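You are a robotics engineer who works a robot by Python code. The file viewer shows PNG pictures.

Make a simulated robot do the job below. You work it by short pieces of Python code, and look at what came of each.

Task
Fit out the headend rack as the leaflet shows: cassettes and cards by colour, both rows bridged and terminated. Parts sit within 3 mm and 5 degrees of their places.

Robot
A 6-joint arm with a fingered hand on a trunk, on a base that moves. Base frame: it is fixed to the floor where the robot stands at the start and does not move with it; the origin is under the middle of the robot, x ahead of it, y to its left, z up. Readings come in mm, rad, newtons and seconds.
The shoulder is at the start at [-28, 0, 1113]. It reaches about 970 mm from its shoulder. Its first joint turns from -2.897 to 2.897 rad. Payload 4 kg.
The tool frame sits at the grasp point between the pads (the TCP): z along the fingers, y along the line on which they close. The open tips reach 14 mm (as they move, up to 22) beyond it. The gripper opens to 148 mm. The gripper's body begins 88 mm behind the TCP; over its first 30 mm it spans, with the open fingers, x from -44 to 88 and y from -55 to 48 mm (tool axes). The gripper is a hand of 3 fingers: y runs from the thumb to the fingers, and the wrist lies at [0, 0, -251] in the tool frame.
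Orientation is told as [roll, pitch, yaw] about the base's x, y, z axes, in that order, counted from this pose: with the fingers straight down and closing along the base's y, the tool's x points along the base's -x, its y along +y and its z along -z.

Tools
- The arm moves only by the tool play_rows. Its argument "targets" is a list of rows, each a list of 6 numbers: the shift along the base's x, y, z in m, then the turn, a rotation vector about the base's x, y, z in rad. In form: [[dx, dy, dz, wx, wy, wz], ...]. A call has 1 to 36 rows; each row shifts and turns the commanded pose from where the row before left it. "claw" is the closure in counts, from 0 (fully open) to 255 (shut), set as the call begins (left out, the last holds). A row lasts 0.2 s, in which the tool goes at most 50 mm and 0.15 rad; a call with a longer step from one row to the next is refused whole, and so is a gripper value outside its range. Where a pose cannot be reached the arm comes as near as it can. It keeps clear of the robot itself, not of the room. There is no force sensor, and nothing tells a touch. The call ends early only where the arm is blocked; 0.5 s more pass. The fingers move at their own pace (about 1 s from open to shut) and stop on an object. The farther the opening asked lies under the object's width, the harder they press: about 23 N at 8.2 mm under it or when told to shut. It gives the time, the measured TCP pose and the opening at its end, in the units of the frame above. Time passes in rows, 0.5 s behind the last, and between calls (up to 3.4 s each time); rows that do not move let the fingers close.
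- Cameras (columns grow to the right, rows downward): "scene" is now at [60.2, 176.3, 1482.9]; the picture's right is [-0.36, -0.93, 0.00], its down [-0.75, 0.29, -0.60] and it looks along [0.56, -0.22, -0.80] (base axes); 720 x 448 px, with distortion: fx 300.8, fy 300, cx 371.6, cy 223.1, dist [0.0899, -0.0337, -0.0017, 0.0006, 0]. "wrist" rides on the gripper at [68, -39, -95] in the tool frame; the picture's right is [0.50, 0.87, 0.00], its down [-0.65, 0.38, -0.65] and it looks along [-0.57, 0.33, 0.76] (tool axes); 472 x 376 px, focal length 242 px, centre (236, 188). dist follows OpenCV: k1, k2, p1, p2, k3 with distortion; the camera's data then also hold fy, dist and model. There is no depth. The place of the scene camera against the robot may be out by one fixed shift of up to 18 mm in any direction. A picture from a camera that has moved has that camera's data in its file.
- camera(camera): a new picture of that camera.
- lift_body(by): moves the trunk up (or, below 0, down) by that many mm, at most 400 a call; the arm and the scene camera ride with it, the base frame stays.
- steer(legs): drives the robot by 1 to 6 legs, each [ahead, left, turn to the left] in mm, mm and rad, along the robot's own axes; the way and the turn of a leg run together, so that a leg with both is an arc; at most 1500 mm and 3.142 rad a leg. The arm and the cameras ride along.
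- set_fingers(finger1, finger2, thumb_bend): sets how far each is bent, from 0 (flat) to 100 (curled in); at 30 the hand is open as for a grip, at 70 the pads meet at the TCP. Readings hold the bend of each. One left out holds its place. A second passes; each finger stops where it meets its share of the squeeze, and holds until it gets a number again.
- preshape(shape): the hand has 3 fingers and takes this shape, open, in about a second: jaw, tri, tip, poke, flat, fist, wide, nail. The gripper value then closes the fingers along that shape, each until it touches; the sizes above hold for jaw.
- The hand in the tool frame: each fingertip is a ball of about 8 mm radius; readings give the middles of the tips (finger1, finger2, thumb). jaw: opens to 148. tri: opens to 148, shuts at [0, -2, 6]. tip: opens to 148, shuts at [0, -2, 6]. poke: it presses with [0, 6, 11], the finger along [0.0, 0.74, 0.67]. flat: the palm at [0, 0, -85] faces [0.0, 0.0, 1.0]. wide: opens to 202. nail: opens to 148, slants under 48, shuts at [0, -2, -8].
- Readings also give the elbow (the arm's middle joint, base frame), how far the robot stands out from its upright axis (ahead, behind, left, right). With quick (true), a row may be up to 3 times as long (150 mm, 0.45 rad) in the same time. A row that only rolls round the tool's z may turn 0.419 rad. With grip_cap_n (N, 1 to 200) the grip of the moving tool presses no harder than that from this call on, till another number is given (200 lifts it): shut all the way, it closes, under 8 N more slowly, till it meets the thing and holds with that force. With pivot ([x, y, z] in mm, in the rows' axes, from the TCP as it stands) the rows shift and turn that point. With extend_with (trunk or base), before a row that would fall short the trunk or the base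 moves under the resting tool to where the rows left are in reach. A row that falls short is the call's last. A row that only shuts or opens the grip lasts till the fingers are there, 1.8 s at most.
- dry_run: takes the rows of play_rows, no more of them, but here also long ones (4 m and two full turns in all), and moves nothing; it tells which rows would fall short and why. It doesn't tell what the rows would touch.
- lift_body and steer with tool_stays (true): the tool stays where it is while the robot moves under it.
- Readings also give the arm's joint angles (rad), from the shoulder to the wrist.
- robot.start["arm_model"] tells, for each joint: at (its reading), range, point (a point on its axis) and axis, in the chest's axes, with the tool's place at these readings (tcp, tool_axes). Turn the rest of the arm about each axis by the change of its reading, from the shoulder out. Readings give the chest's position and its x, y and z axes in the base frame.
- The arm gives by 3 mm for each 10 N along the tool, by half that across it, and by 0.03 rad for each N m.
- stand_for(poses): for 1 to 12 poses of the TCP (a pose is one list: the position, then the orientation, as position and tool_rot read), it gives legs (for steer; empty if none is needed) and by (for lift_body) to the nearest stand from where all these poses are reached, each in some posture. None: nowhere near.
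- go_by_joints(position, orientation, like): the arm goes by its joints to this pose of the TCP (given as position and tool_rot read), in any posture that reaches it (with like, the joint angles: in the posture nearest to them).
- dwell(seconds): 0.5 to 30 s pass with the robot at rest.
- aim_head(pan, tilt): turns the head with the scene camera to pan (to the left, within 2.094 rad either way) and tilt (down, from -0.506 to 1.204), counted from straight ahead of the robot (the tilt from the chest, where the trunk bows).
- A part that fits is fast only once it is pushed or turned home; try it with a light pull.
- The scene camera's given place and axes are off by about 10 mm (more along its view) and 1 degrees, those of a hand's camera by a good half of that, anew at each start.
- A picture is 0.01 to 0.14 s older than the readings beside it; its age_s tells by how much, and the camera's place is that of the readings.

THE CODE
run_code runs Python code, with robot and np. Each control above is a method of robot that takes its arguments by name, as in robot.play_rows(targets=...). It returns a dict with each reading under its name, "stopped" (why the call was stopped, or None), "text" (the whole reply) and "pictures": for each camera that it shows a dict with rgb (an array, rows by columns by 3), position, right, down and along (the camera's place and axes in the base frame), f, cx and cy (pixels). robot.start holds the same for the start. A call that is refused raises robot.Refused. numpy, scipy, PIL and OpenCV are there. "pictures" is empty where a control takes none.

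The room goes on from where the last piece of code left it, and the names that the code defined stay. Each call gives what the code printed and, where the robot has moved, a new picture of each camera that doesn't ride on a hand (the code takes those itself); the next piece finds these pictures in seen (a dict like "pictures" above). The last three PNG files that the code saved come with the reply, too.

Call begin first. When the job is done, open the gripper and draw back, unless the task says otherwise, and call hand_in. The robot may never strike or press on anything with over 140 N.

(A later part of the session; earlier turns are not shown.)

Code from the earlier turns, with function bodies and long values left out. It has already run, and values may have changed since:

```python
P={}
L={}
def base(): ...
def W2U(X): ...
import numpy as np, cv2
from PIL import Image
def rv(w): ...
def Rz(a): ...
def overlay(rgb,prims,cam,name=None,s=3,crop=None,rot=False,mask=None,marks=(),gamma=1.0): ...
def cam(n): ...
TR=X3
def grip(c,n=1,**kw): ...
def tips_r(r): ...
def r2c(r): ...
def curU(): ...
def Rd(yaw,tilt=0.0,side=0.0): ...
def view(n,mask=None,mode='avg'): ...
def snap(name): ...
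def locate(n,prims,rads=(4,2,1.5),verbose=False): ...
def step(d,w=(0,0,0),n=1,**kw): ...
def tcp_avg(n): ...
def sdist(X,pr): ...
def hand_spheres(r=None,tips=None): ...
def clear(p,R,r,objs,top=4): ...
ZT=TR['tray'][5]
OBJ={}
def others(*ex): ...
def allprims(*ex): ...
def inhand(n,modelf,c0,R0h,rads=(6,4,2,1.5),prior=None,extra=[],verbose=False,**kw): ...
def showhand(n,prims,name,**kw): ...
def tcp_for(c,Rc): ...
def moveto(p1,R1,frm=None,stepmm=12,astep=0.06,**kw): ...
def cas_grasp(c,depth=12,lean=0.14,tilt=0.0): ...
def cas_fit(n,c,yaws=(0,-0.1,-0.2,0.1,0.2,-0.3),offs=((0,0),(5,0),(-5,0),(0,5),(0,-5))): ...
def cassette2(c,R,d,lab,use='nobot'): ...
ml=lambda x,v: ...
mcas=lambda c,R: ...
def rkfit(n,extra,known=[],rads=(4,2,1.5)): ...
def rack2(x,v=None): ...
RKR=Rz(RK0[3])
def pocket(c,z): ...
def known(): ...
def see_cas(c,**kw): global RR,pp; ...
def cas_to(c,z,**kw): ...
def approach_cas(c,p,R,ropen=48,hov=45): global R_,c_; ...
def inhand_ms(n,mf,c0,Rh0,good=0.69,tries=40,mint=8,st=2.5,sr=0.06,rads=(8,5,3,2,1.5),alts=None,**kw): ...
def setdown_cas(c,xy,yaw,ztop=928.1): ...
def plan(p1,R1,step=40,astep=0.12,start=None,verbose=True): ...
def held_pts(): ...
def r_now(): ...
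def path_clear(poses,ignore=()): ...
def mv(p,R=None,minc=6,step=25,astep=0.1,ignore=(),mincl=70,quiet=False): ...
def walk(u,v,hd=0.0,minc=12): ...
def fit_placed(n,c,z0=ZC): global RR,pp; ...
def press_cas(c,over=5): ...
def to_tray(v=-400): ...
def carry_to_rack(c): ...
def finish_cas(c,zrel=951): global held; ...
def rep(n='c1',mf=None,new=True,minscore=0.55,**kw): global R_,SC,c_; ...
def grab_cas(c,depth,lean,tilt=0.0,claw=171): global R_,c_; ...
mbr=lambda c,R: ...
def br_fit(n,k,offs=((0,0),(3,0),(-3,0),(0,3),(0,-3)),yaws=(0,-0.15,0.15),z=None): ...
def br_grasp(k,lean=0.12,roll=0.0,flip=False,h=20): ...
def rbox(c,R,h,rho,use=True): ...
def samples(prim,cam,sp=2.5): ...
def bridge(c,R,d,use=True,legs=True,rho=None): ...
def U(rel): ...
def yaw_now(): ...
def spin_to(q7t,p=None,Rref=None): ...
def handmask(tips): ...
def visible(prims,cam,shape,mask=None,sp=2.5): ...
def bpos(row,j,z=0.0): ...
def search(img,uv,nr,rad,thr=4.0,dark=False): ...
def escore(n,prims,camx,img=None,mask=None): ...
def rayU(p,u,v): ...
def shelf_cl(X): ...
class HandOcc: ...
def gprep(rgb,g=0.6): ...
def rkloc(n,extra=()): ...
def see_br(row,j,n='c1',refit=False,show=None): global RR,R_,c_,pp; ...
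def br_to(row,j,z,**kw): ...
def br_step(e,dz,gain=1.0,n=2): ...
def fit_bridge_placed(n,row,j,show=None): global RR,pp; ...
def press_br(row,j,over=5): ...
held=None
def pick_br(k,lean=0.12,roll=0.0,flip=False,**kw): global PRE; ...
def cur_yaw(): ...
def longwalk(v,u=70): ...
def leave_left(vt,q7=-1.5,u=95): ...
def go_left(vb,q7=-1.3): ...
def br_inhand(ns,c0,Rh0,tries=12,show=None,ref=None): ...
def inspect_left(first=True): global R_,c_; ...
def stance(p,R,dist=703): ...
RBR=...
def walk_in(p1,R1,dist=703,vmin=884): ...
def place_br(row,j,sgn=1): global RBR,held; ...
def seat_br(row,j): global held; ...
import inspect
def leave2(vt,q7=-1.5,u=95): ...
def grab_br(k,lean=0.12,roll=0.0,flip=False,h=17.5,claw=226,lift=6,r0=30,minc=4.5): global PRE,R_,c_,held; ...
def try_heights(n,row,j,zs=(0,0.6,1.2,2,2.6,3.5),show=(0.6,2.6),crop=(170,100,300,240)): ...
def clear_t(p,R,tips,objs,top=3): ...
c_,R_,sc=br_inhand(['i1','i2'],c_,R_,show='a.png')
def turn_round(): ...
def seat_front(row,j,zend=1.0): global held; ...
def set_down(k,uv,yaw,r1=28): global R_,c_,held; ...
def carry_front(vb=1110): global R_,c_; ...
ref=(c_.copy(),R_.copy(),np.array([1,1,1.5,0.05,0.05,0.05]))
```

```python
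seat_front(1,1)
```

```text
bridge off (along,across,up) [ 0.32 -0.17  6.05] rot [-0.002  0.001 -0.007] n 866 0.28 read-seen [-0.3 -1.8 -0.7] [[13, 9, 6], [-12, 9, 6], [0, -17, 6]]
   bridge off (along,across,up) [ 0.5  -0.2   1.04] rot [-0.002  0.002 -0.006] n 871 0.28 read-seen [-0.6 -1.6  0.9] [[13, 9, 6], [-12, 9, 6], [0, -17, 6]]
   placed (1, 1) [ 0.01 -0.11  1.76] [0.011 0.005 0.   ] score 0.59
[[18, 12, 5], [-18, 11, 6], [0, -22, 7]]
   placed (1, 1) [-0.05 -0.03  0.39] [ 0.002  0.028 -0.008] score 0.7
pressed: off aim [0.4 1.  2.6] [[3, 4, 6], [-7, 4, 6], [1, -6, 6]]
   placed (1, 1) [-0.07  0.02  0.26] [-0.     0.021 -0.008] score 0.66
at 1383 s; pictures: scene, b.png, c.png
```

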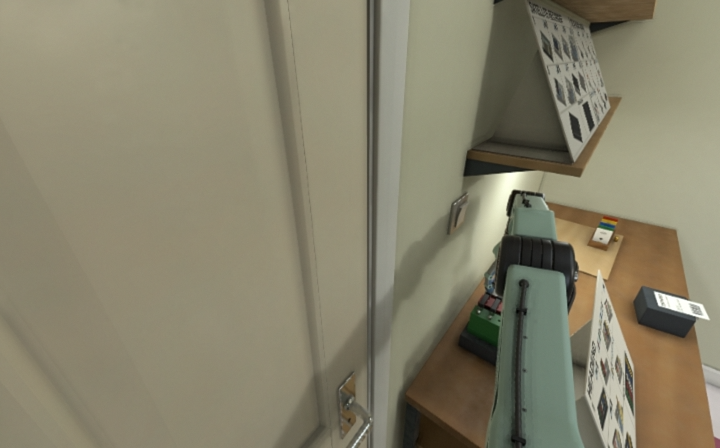

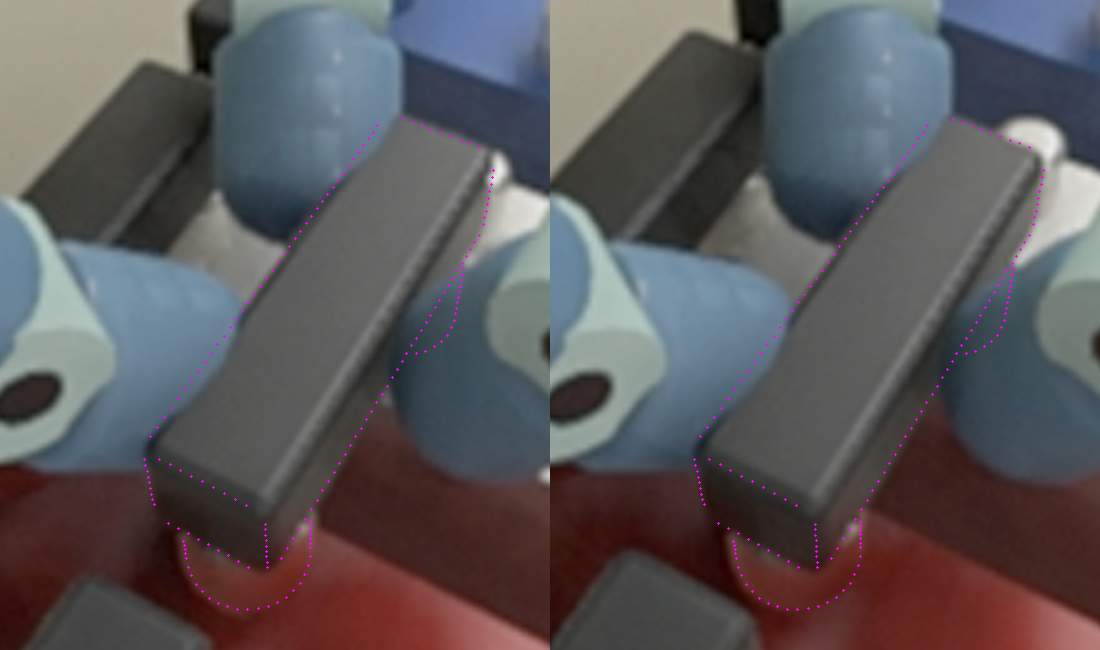

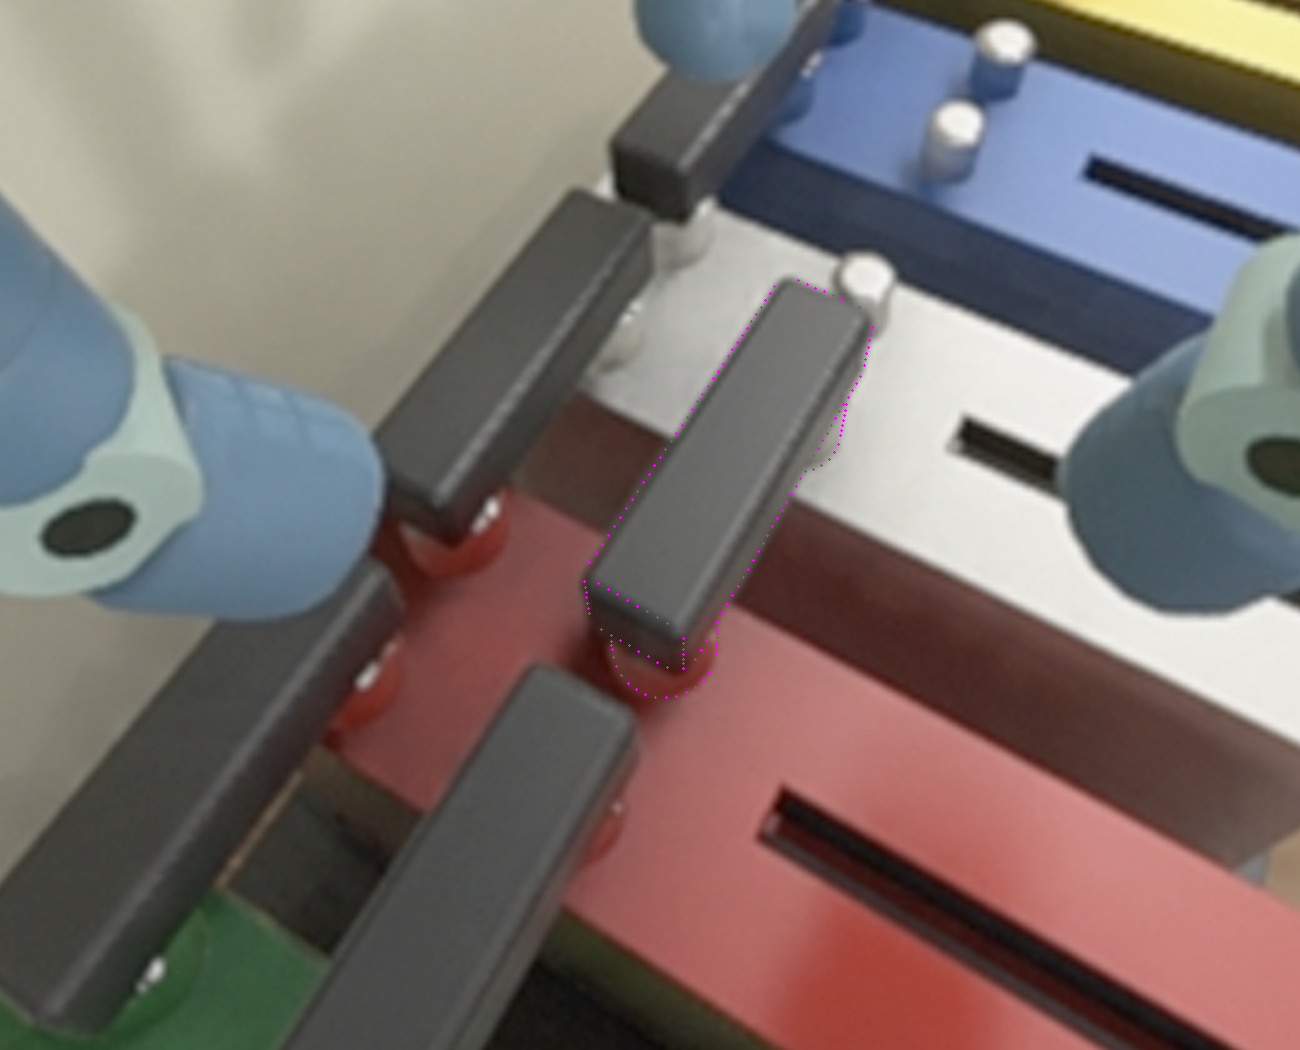

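```python
leave2(-585,q7=-0.8,u=95); walk(111,-585)
for k,fl,le,ro in (('br5',False,0.22,0.13),('br5',False,0.25,0.1),('br5',True,-0.22,-0.13),('br5',True,-0.25,-0.1),('br7',True,0,-0.27),('br7',True,0,0.27)):
    p,R,Rc=br_grasp(k,le,ro,fl,18); w=p-R[:,2]*251; print(k,fl,le,ro,clear(p,R,28.5,others(k),3),np.round(w))
```

```text
walk (683, np.float64(1139.2515681420987), 0.0) clear (25.6, 'br3', 'f20', np.int64(9)) base now [ 680.9 1140.5    0. ] 0.0
walk (70, np.float64(1137.674924506152), 0.0) clear (144.5, 'leaflet', 'f20', np.int64(0)) base now [  63.  1139.1    0. ] 0.006
walk (55, np.float64(277.0504568859525), 0.0) clear (196.7, 'leaflet', 'f20', np.int64(11)) base now [ 43.5 281.4   0. ] -0.029
walk (70, -585, 0.0) clear (223.9, 'leaflet', 'f20', np.int64(0)) base now [  72.1 -576.9    0. ] -0.011
walk (95, -585, 0.0) clear (262.2, 'card_red', 'f20', np.int64(23)) base now [  98.2 -581.5    0. ] 0.004
walk (111, -585, 0.0) clear (256.9, 'card_red', 'f20', np.int64(23)) base now [ 111.6 -588.2    0. ] 0.004
br5 False 0.22 0.13 [(6.4, 'tray', 'th0'), (12.6, 'bench', 'th0'), (41.9, 'wall', 'f21')] [ 804. -578. 1096.]
br5 False 0.25 0.1 [(5.3, 'tray', 'f10'), (11.5, 'bench', 'f10'), (41.8, 'wall', 'f21')] [ 804. -567. 1094.]
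br5 True -0.22 -0.13 [(1.7, 'tray', 'f20'), (7.9, 'bench', 'f20'), (24.4, 'wall', 'cam')] [ 797. -585. 1094.]
br5 True -0.25 -0.1 [(1.5, 'tray', 'f20'), (7.7, 'bench', 'f20'), (24.1, 'wall', 'cam')] [ 797. -574. 1094.]
br7 True 0 -0.27 [(-54.9, 'wall', 'palm'), (4.4, 'tray', 'f10'), (10.6, 'bench', 'f10')] [ 955. -296. 1093.]
br7 True 0 0.27 [(3.2, 'tray', 'th0'), (9.4, 'bench', 'th0'), (33.0, 'tm1', 'th1')] [ 818. -294. 1095.]
at 1421 s; pictures: scene
```

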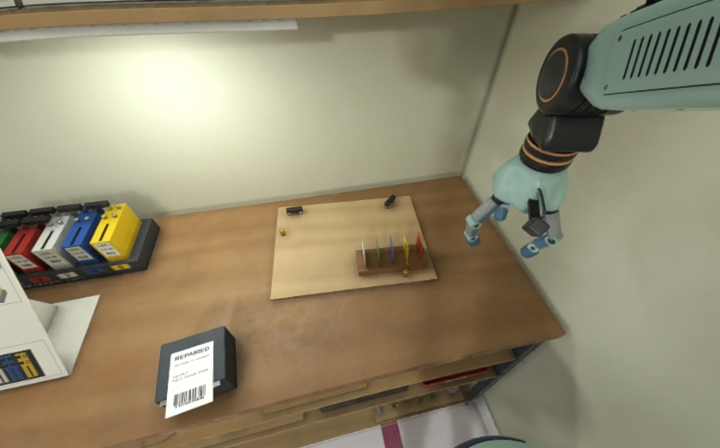

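```python
src=inspect.getsource(grab_br).replace("rv([-0.06,lean,0])@R0","rv([-0.07,0,0])@Rw").replace("rv([-0.02,lean-0.03,0])@R0","rv([-0.04,-0.02,0])@Rw").replace("np.array([c_[0],-3.5,c_[2]-1])","np.array([c_[0],cw[1]+1.2,c_[2]-1])").replace("np.array([c_[0],-4,PRE[0][2]])","np.array([c_[0],cw[1]+0.8,PRE[0][2]])")
exec(src)
pick_br('br5',lean=0.25,roll=0.1,flip=False,h=17.8,r0=28.5,minc=3)
```

```text
[(5.1, 'tray', 'f10'), (11.3, 'bench', 'f10'), (41.8, 'wall', 'f21')]
mv [ 864. -597.  887.] q [-0.03  1.22  0.    0.67 -0.16  0.94 -0.62] shelf 146 clear (17.7, 'br5', 'f10', np.int64(6))
br5 [ 863.366 -602.853   -0.832] was [ 861.857 -601.081   -0.835] score 0.61
  inhand [ 3.34 -7.17 23.49] [ 0.102  0.254 -0.015] score 0.58 [[25, 15, 6], [-24, 14, 6], [1, -29, 6]]
  inhand [ 3.88 -6.28 23.58] [ 0.104  0.253 -0.014] score 0.58 [[25, 15, 6], [-24, 14, 6], [1, -29, 6]]
  inhand [ 2.17 -5.2  23.85] [-0.066  0.201  0.015] score 0.7 [[7, 6, 3], [-7, 6, 3], [0, -19, 6]]
  inhand [ 2.42 -5.02 23.81] [-0.069  0.218  0.017] score 0.76 [[7, 6, 3], [-8, 6, 2], [0, -20, 5]]
at 1439 s; pictures: scene, b.png, a.png
```

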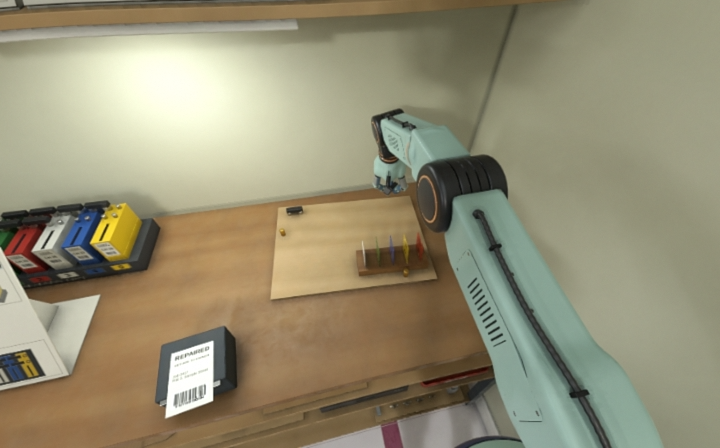

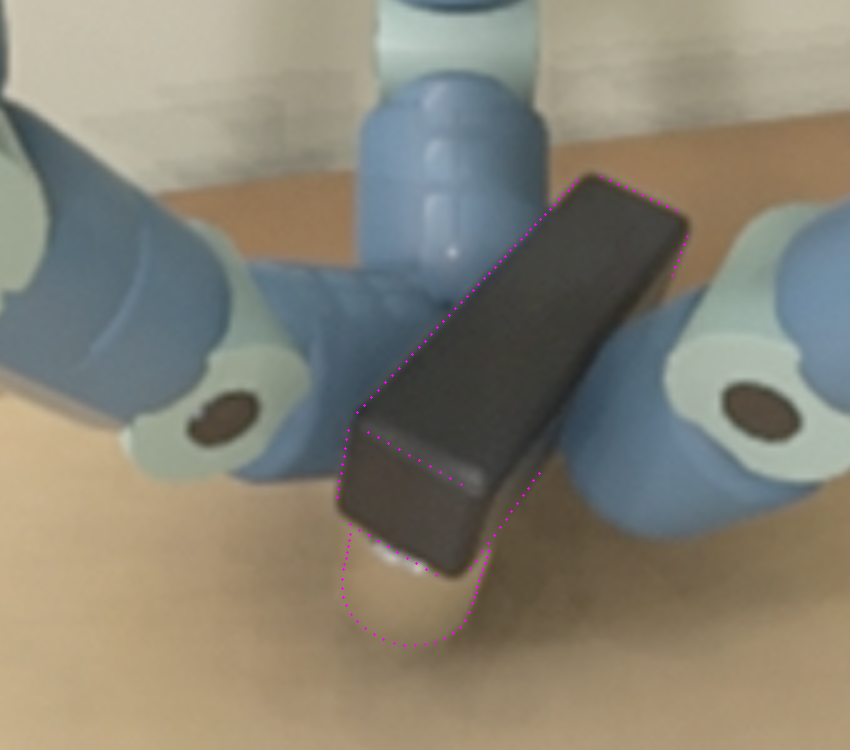

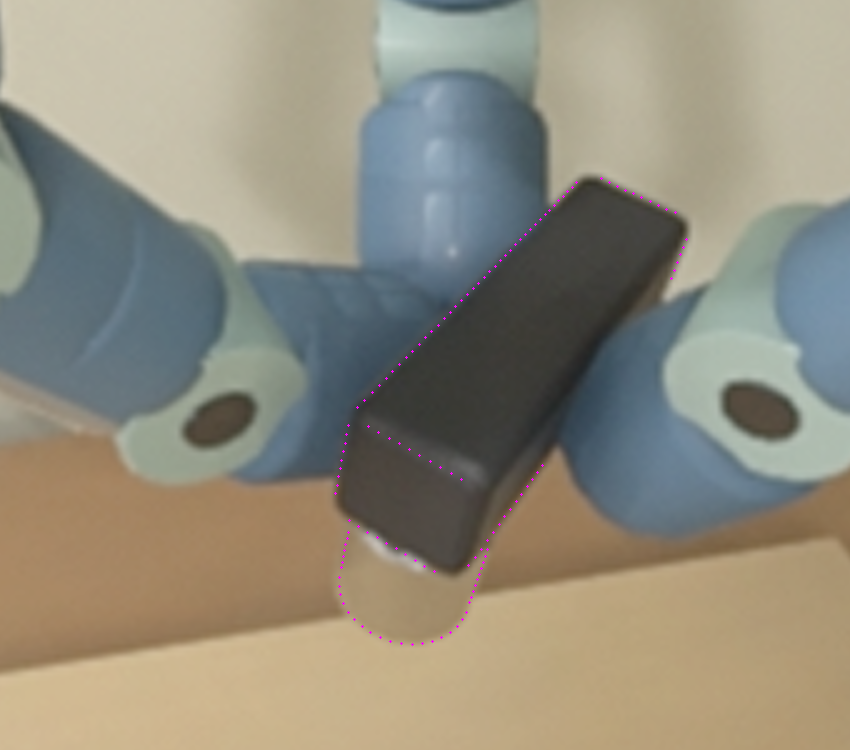

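```python
p=curU()[0]; mv([p[0]-60,p[1],975],quiet=True)
carry_front()
p1,R1=tcp_for(bpos(1,3,1),RKR@Rz(-np.pi/2)); print(stance(p1,R1,703),clear_t(p1,R1,L['fingertips'],others('br5'),3))
```

```text
walk (85, np.float64(-588.2015078631305), 0.0) clear (90.9, 'card_yellow', 'held', np.int64(23)) base now [  84.2 -586.5    0. ] -0.009
walk (55, np.float64(261.75577988725706), 0.0) clear (213.8, 'leaflet', 'held', np.int64(23)) base now [ 36.5 263.8   0. ] 0.026
walk (70, 1110, 0.0) clear (209.2, 'leaflet', 'held', np.int64(11)) base now [  80.4 1103.5    0. ] 0.006
walk (600, 1110, 0.0) clear (150.2, 'leaflet', 'held', np.int64(23)) base now [ 589.  1108.1    0. ] -0.007
walk (683, 1110, 0.0) clear (136.7, 'leaflet', 'held', np.int64(16)) base now [ 683.4 1108.     0. ] 0.008
  inhand [ 4.12 -5.96 21.82] [-0.054  0.24   0.007] score 0.74 [[9, 6, 4], [-8, 6, 3], [0, -19, 6]]
  inhand [ 3.72 -5.79 22.46] [-0.056  0.243  0.01 ] score 0.73 [[9, 6, 4], [-8, 6, 3], [0, -19, 6]]
  inhand [ 2.84 -5.61 23.45] [-0.049  0.22   0.016] score 0.67 [[9, 6, 4], [-8, 6, 3], [0, -19, 6]]
  inhand [ 3.91 -5.87 22.16] [-0.054  0.241  0.008] score 0.73 [[9, 6, 4], [-8, 6, 3], [0, -19, 6]]
[1.407, 0.859, 0.0, 1.112, 0.082, 1.161, -1.431]
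(np.float64(907.4375368825438), array([ 869.787,  232.09 , 1207.695])) [(-3.6, 'br4', 'f10'), (-1.2, 'br0', 'f11'), (4.6, 'blue', 'f10')]
at 1489 s; pictures: scene, a.png
```

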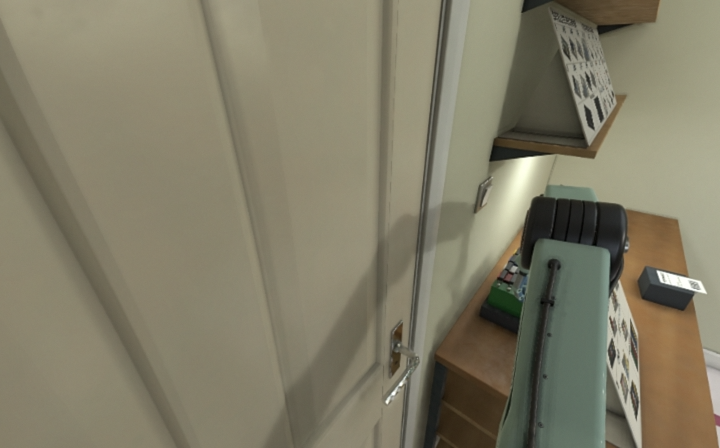

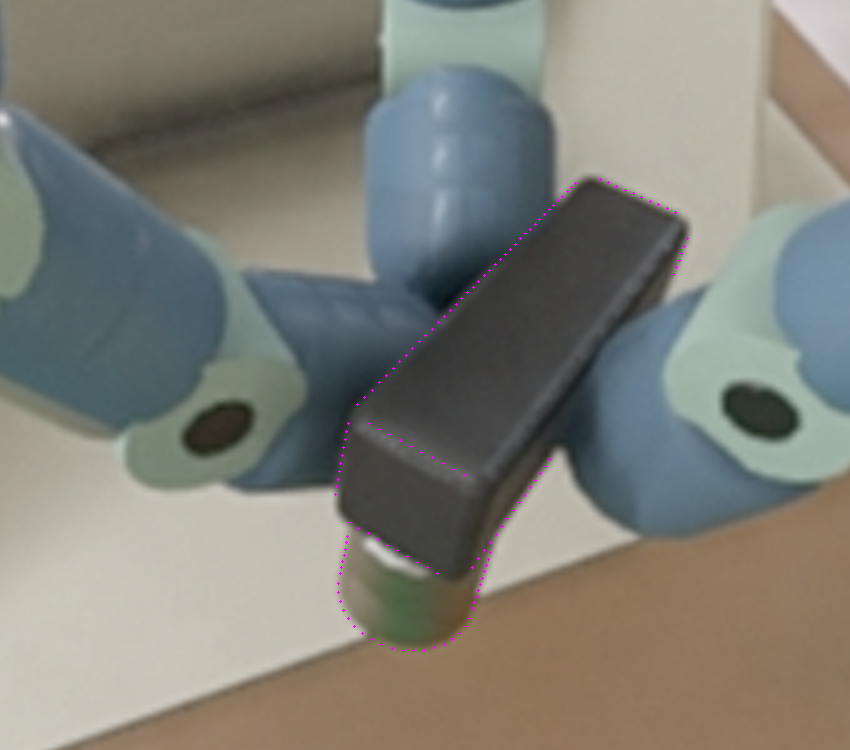

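```python
src=inspect.getsource(set_down).replace('ZT','zs').replace('def set_down(k,uv,yaw,r1=28):','def set_down(k,uv,yaw,r1=28,zs=ZT):').replace("grip(r2c(r1),3); held=None;","grip(r2c(r1),3); held=None; zc[k]=zs;")
exec(src)
print(OBJ['leaflet']); print(OBJ['tray'])
walk(683,1150)
p,R=tcp_for([835,510,822+40],Rz(-np.pi/2)); mv([p[0],p[1],960],R); print(clear(*tcp_for([835,510,822],Rz(-np.pi/2)),28,others('br5')))
snap('x'); Image.fromarray(P['x']['rgb']).rotate(180).resize((944,752)).save('a.png')
```

```text
[('box', array([579., 394., 954.]), array([[ 0.485, -0.023, -0.874],
       [ 0.011,  1.   , -0.02 ],
       [ 0.875,  0.   ,  0.485]]), array([149., 211.,   3.]), False), ('box', array([605., 394., 890.]), array([[ 1.   , -0.023,  0.   ],
       [ 0.023,  1.   ,  0.   ],
       [ 0.   ,  0.   ,  1.   ]]), array([ 60., 211.,  68.]), False)]
[('box', array([ 741.811, -448.708,  825.219]), array([[ 0.997,  0.071,  0.   ],
       [-0.071,  0.997,  0.   ],
       [ 0.   ,  0.   ,  1.   ]]), array([164.281, 219.057,   3.   ]), 'top')]
walk (683, 1150, 0.0) clear (77.3, 'leaflet', 'cam', np.int64(23)) base now [ 684.  1156.3    0. ] -0.005
mv [842. 511. 960.] q [ 1.27  0.84  0.    1.34 -0.07  0.73 -1.23] shelf 162 clear (44.6, 'wall', 'palm', np.int64(7))
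[(1.2, 'bench', 'f10'), (44.6, 'wall', 'palm'), (50.8, 'rack', 'f21'), (70.1, 'green', 'f21')]
at 1492 s; pictures: scene, a.png
```

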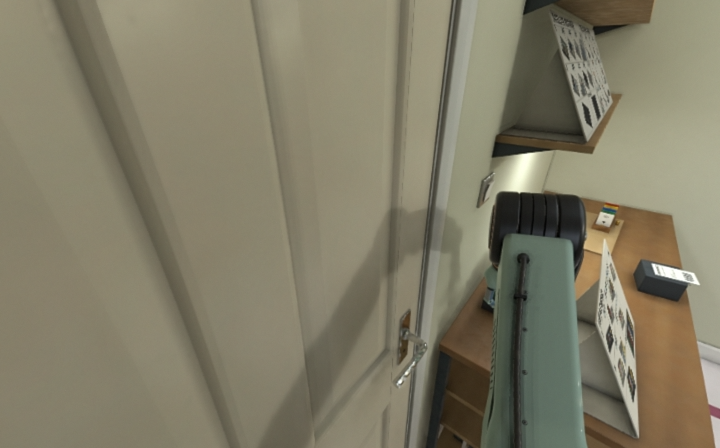

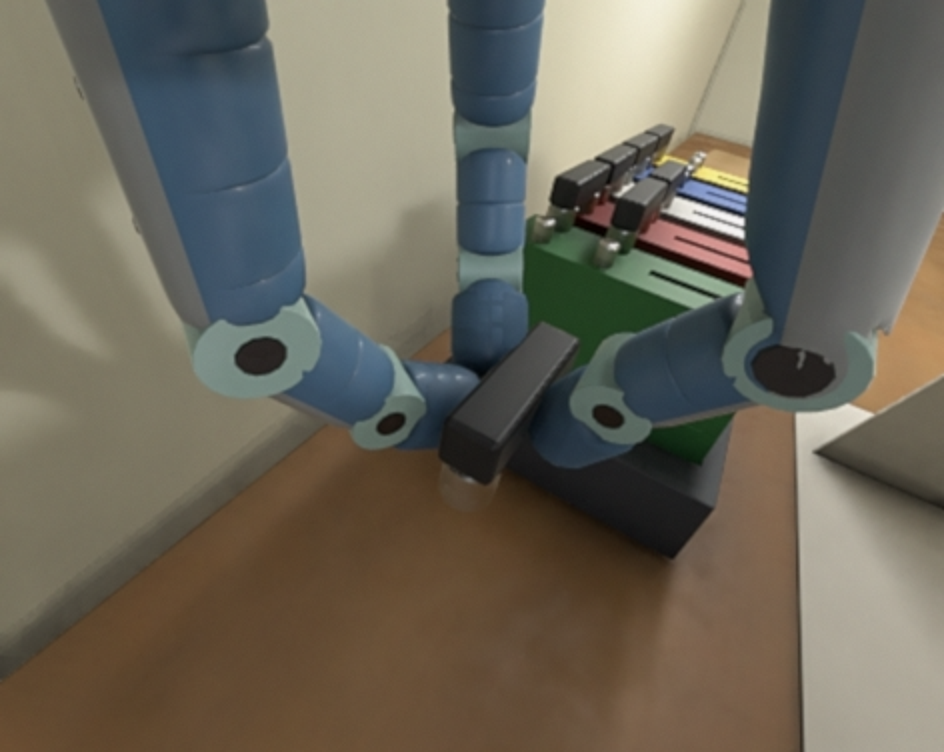

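```python
set_down('br5',[835,510],-np.pi/2,r1=25,zs=822.0)
```

```text
mv [842. 511. 884.] q [ 1.26  0.97  0.    1.34 -0.08  0.6  -1.2 ] shelf 230 clear (40.0, 'bench', 'held', np.int64(6))
  inhand [ 4.34 -5.95 21.27] [-0.076  0.259  0.008] score 0.74 [[9, 6, 4], [-8, 6, 3], [0, -19, 6]]
[(-0.3, 'bench', 'f10'), (38.9, 'wall', 'palm')]
br5 [834.742 509.976  -1.554] was [835.    510.     -1.571] score 0.59
at 1499 s; pictures: scene, b.png, c.png
```

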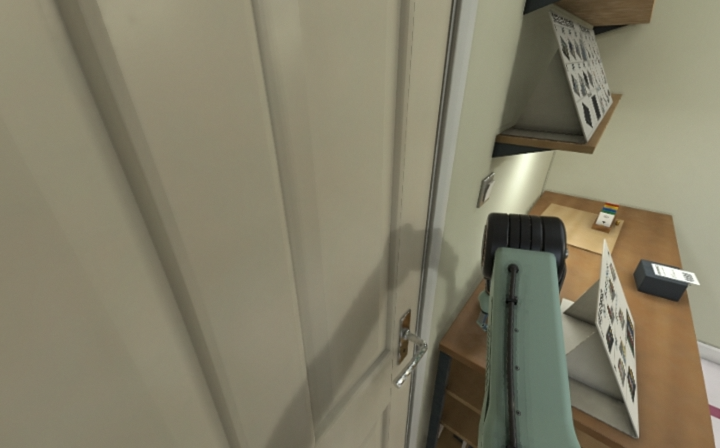

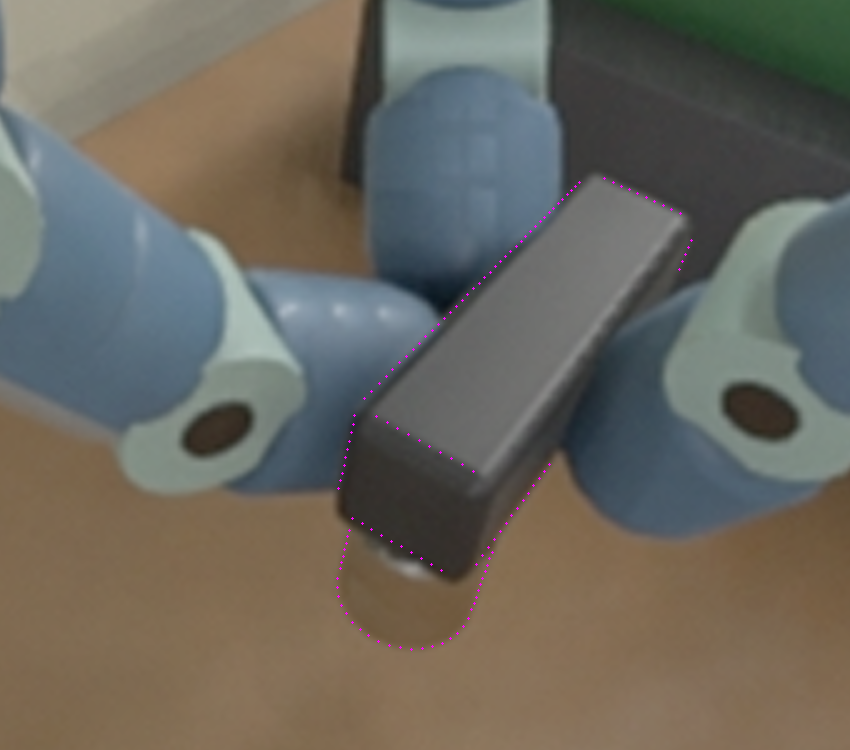

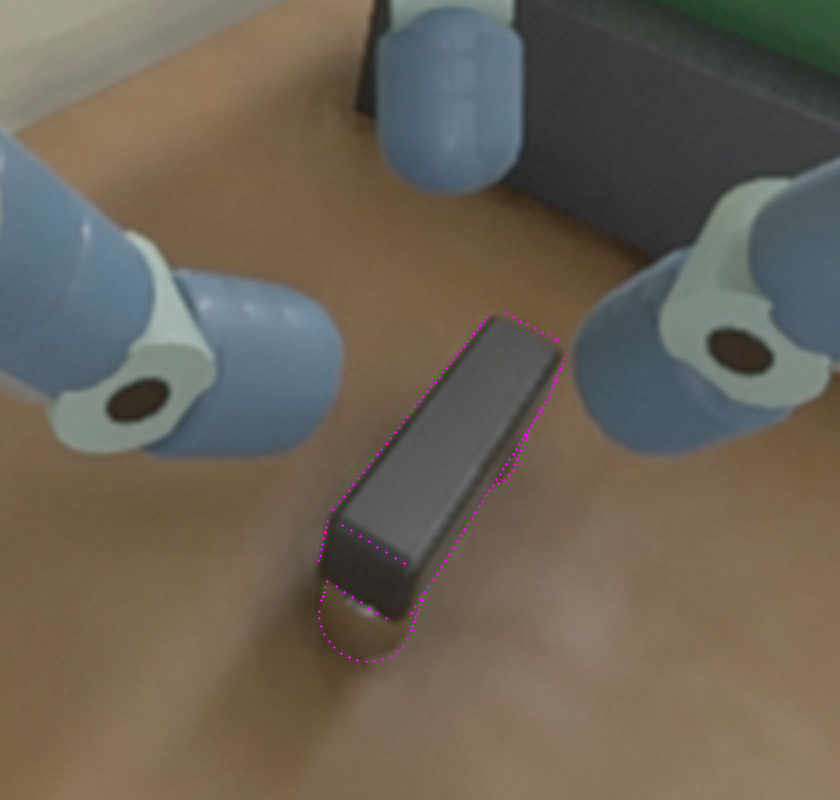

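```python
grab_br('br5',lean=0.15,flip=False,h=18.7,claw=222,r0=28.5)
p1,R1=tcp_for(bpos(1,3,1),RKR@Rz(-np.pi/2)); print(stance(p1,R1,703),clear_t(p1,R1,L['fingertips'],others('br5'),3))
```

```text
[(6.5, 'bench', 'f10'), (47.2, 'rack', 'f21'), (61.1, 'wall', 'palm')]
mv [840. 511. 882.] q [ 1.3   1.01  0.    1.24  0.06  0.72 -1.36] shelf 260 clear (15.9, 'br5', 'f10', np.int64(0))
br5 [833.885 509.111  -1.551] was [834.742 509.976  -1.554] score 0.66
  inhand [ 2.95 -3.63 24.75] [ 0.006  0.173 -0.001] score 0.59 [[25, 14, 7], [-24, 14, 6], [0, -29, 6]]
  inhand [ 2.91 -4.97 24.98] [0.008 0.172 0.001] score 0.62 [[25, 14, 7], [-24, 14, 6], [0, -29, 6]]
  inhand [ 2.05 -3.41 25.41] [-0.021  0.148 -0.003] score 0.62 [[12, 10, 5], [-14, 8, 4], [0, -17, 6]]
  inhand [ 2.38 -3.17 26.16] [-0.025  0.157  0.004] score 0.73 [[13, 9, 6], [-16, 10, 5], [0, -17, 6]]
(np.float64(890.2538536474822), array([ 859.31 ,  211.831, 1216.152])) [(-0.0, 'br4', 'f10'), (2.2, 'br0', 'f10'), (4.5, 'blue', 'f10')]
at 1510 s; pictures: scene, b.png, a.png
```

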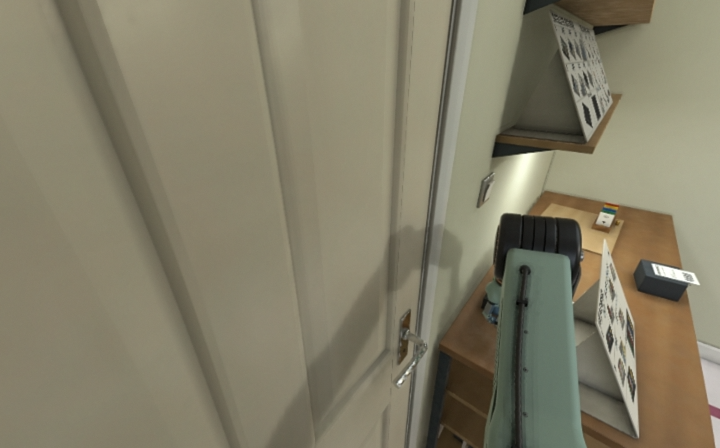

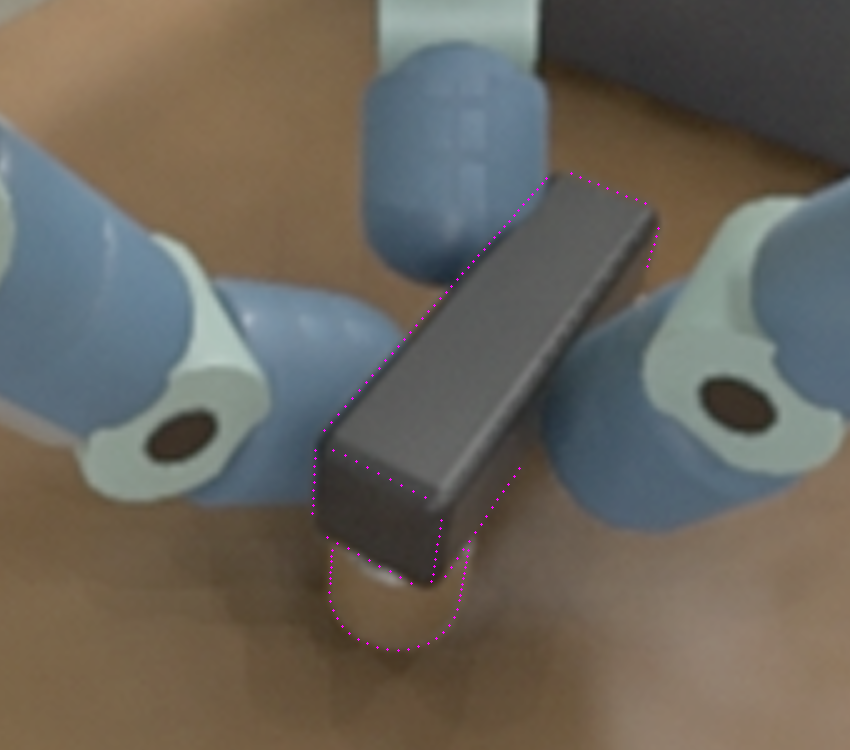

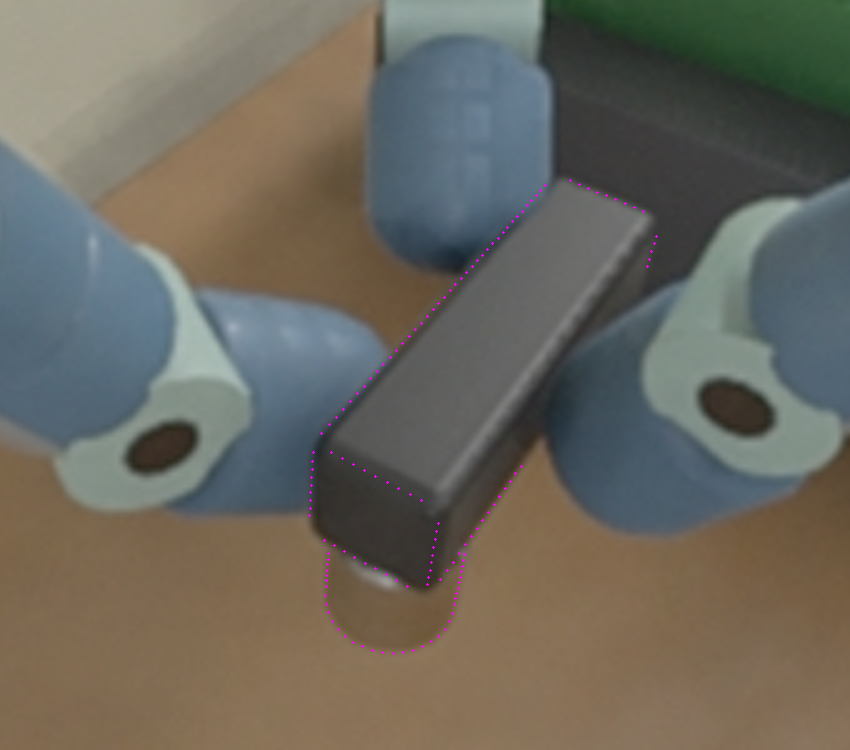

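```python
mv([830,510,1005],quiet=True); mv([850,510,1005],Rd(-np.pi/2+0.7,0,0)@rv([0,0.0,0]),quiet=True); snap('i1')
Rq=rv([0,-0.2,0])@curU()[1]; mv([885,510,1005],Rq,quiet=True); snap('i2')
br_inhand(['i1'],c_,R_,tries=6); br_inhand(['i2'],c_,R_,tries=6); c_,R_,sc=br_inhand(['i1','i2'],c_,R_,show='b.png')
mv([835,510,1008],Rd(-np.pi/2),quiet=True)
if sc>0.55 and c_[2]<29: place_br(1,3,-1)
print(clear_t(*tcp_for(bpos(1,3,2),RBR),L['fingertips'],others('br5'),3))
```

```text
inhand [ 2.61 -4.01 26.76] [ 0.027  0.17  -0.007] score 0.73 [[14, 8, 6], [-17, 9, 7], [0, -17, 6]]
  inhand [ 2.29 -3.79 27.13] [ 0.022  0.164 -0.007] score 0.78 [[14, 8, 6], [-17, 9, 7], [0, -17, 6]]
  inhand [ 2.55 -3.92 26.84] [ 0.024  0.17  -0.008] score 0.75 [[14, 8, 6], [-17, 9, 7], [0, -17, 6]]
stance 896.8704735985223
walk (683, np.float64(1194.0567064284783), 0.0) clear (62.9, 'wall', 'palm', np.int64(23)) base now [ 683.6 1191.5    0. ] 0.008
mv [ 838.  467. 1008.] q [ 1.36  1.11  0.    0.65  0.07  1.2  -1.35] shelf 142 clear (60.3, 'green', 'held', np.int64(6))
walk (683, np.float64(896.8704735985223), 0.0) clear (14.6, 'br3', 'held', np.int64(5)) base now [679.  898.7   0. ] -0.005
mv [ 852.  173. 1008.] q [ 1.33  1.17  0.    0.52  0.06  1.26 -1.32] shelf 90 clear (23.1, 'br4', 'held', np.int64(1))
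   bridge off (along,across,up) [-0.62 -0.45 40.34] rot [ 0.001  0.003 -0.001] n 601 0.26 read-seen [-0.3 -0.8  0.5] [[14, 8, 6], [-17, 9, 7], [0, -17, 6]]
   bridge off (along,across,up) [ 1.31  1.3  19.27] rot [ 0.002  0.005 -0.001] n 628 0.32 read-seen [-0.7 -1.   0.1] [[14, 8, 6], [-17, 9, 7], [0, -17, 6]]
   bridge off (along,across,up) [ 0.08  0.42 15.03] rot [ 0.003  0.004 -0.001] n 629 0.31 read-seen [-0.7 -0.4  0.3] [[14, 8, 6], [-17, 9, 7], [0, -17, 6]]
   bridge off (along,across,up) [ 0.33 -1.05 10.77] rot [ 0.003  0.006 -0.001] n 622 0.31 read-seen [-0.3 -1.3  0.4] [[14, 8, 6], [-17, 9, 7], [0, -17, 6]]
Traceback (most recent call last):
  File "code141", line 5, in <module>
    if sc>0.55 and c_[2]<29: place_br(1,3,-1)
                             ~~~~~~~~^^^^^^^^
  File "code107", line 15, in place_br
    if np.abs(e[:2]).max()>1.0: raise RuntimeError('not lined up')
                                ^^^^^^^^^^^^^^^^^^^^^^^^^^^^^^^^^^
RuntimeError: not lined up
at 1526 s; pictures: scene, b.png, a.png
```

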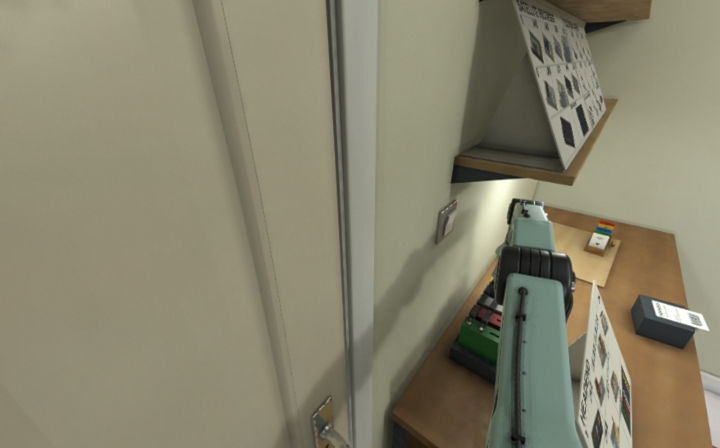

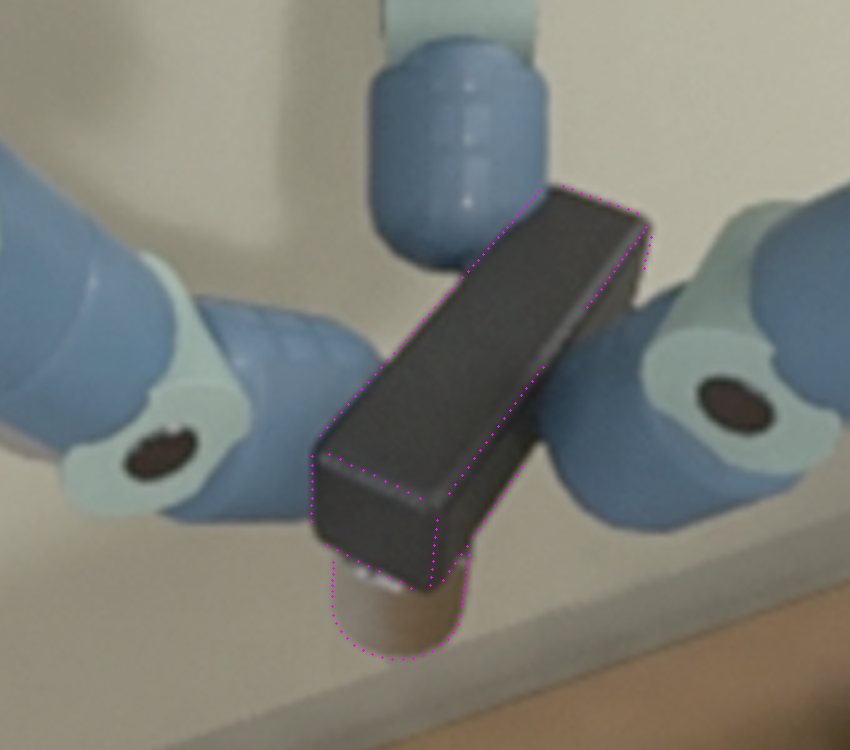

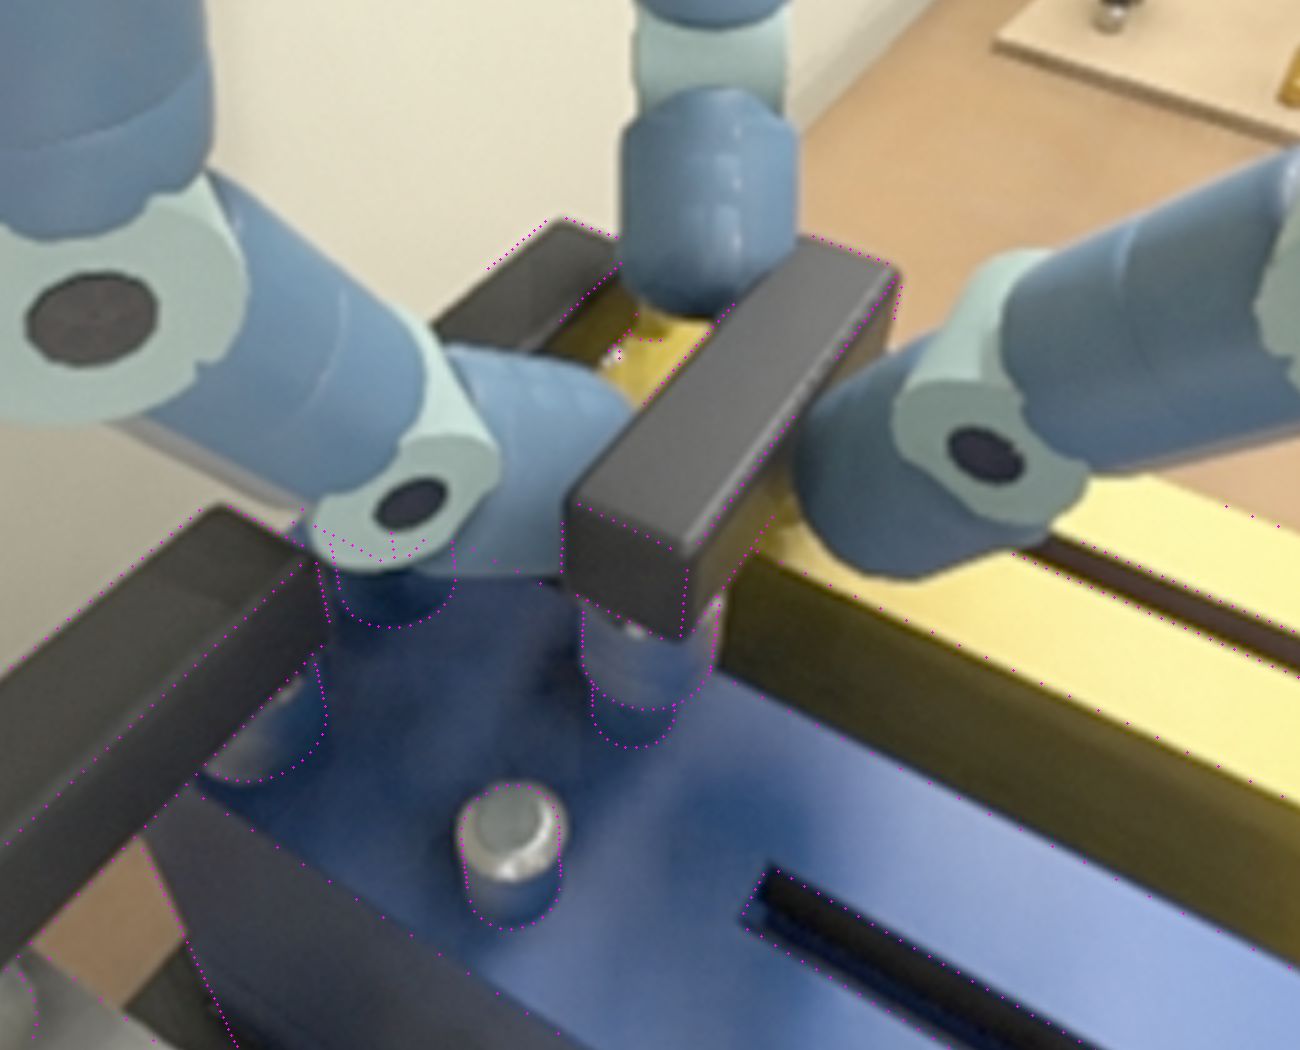

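```python
e,w=see_br(1,3)
for i in range(4):
    if np.abs(e[:2]).max()<0.6: break
    br_step(e,(12.5 if i%2==0 else 11.3)-e[2],0.8,n=1); e,w=see_br(1,3)
if np.abs(e[:2]).max()<0.8: seat_front(1,3,zend=1.8)
```

```text
bridge off (along,across,up) [ 0.33 -1.05 10.78] rot [ 0.003  0.006 -0.001] n 618 0.3 read-seen [-0.3 -1.3  0.4] [[14, 8, 6], [-17, 9, 7], [0, -17, 6]]
   bridge off (along,across,up) [-0.72  0.09 12.64] rot [ 0.002  0.005 -0.001] n 624 0.31 read-seen [-1.1 -0.8 -0.9] [[14, 8, 6], [-17, 9, 7], [0, -17, 6]]
   bridge off (along,across,up) [ 0.86 -0.55 10.65] rot [ 0.002  0.007 -0.001] n 615 0.32 read-seen [-0.5 -0.4 -0.5] [[14, 8, 6], [-17, 9, 7], [0, -17, 6]]
   bridge off (along,across,up) [-0.62  0.32 13.45] rot [ 0.002  0.002 -0.001] n 626 0.32 read-seen [ 0.1 -0.   0.7] [[14, 8, 6], [-17, 9, 7], [0, -17, 6]]
   bridge off (along,across,up) [-0.19  0.28 10.89] rot [ 0.002  0.006 -0.001] n 626 0.29 read-seen [-0.5 -0.8  0.6] [[14, 8, 6], [-17, 9, 7], [0, -17, 6]]
   bridge off (along,across,up) [-0.57  0.28  5.3 ] rot [ 0.003  0.003 -0.001] n 610 0.35 read-seen [-0.3 -0.7  0.4] [[14, 8, 6], [-17, 9, 7], [0, -17, 6]]
   bridge off (along,across,up) [-0.33  0.01  2.93] rot [ 0.004  0.007 -0.   ] n 589 0.33 read-seen [-0.7 -1.4  0.1] [[14, 8, 6], [-17, 10, 6], [0, -17, 6]]
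   placed (1, 3) [-0.02  0.04  2.74] [-0.004  0.004  0.003] score 0.66
[[17, 11, 5], [-19, 12, 6], [0, -22, 7]]
   placed (1, 3) [-0.05  0.08 -0.  ] [-0.006  0.009  0.011] score 0.56
pressed: off aim [-0.1 -0.   2.9] [[5, 2, 6], [-6, 2, 6], [0, -5, 6]]
   placed (1, 3) [-0.06  0.08  0.37] [-0.006  0.011  0.01 ] score 0.56
at 1542 s; pictures: scene, b.png, c.png
```

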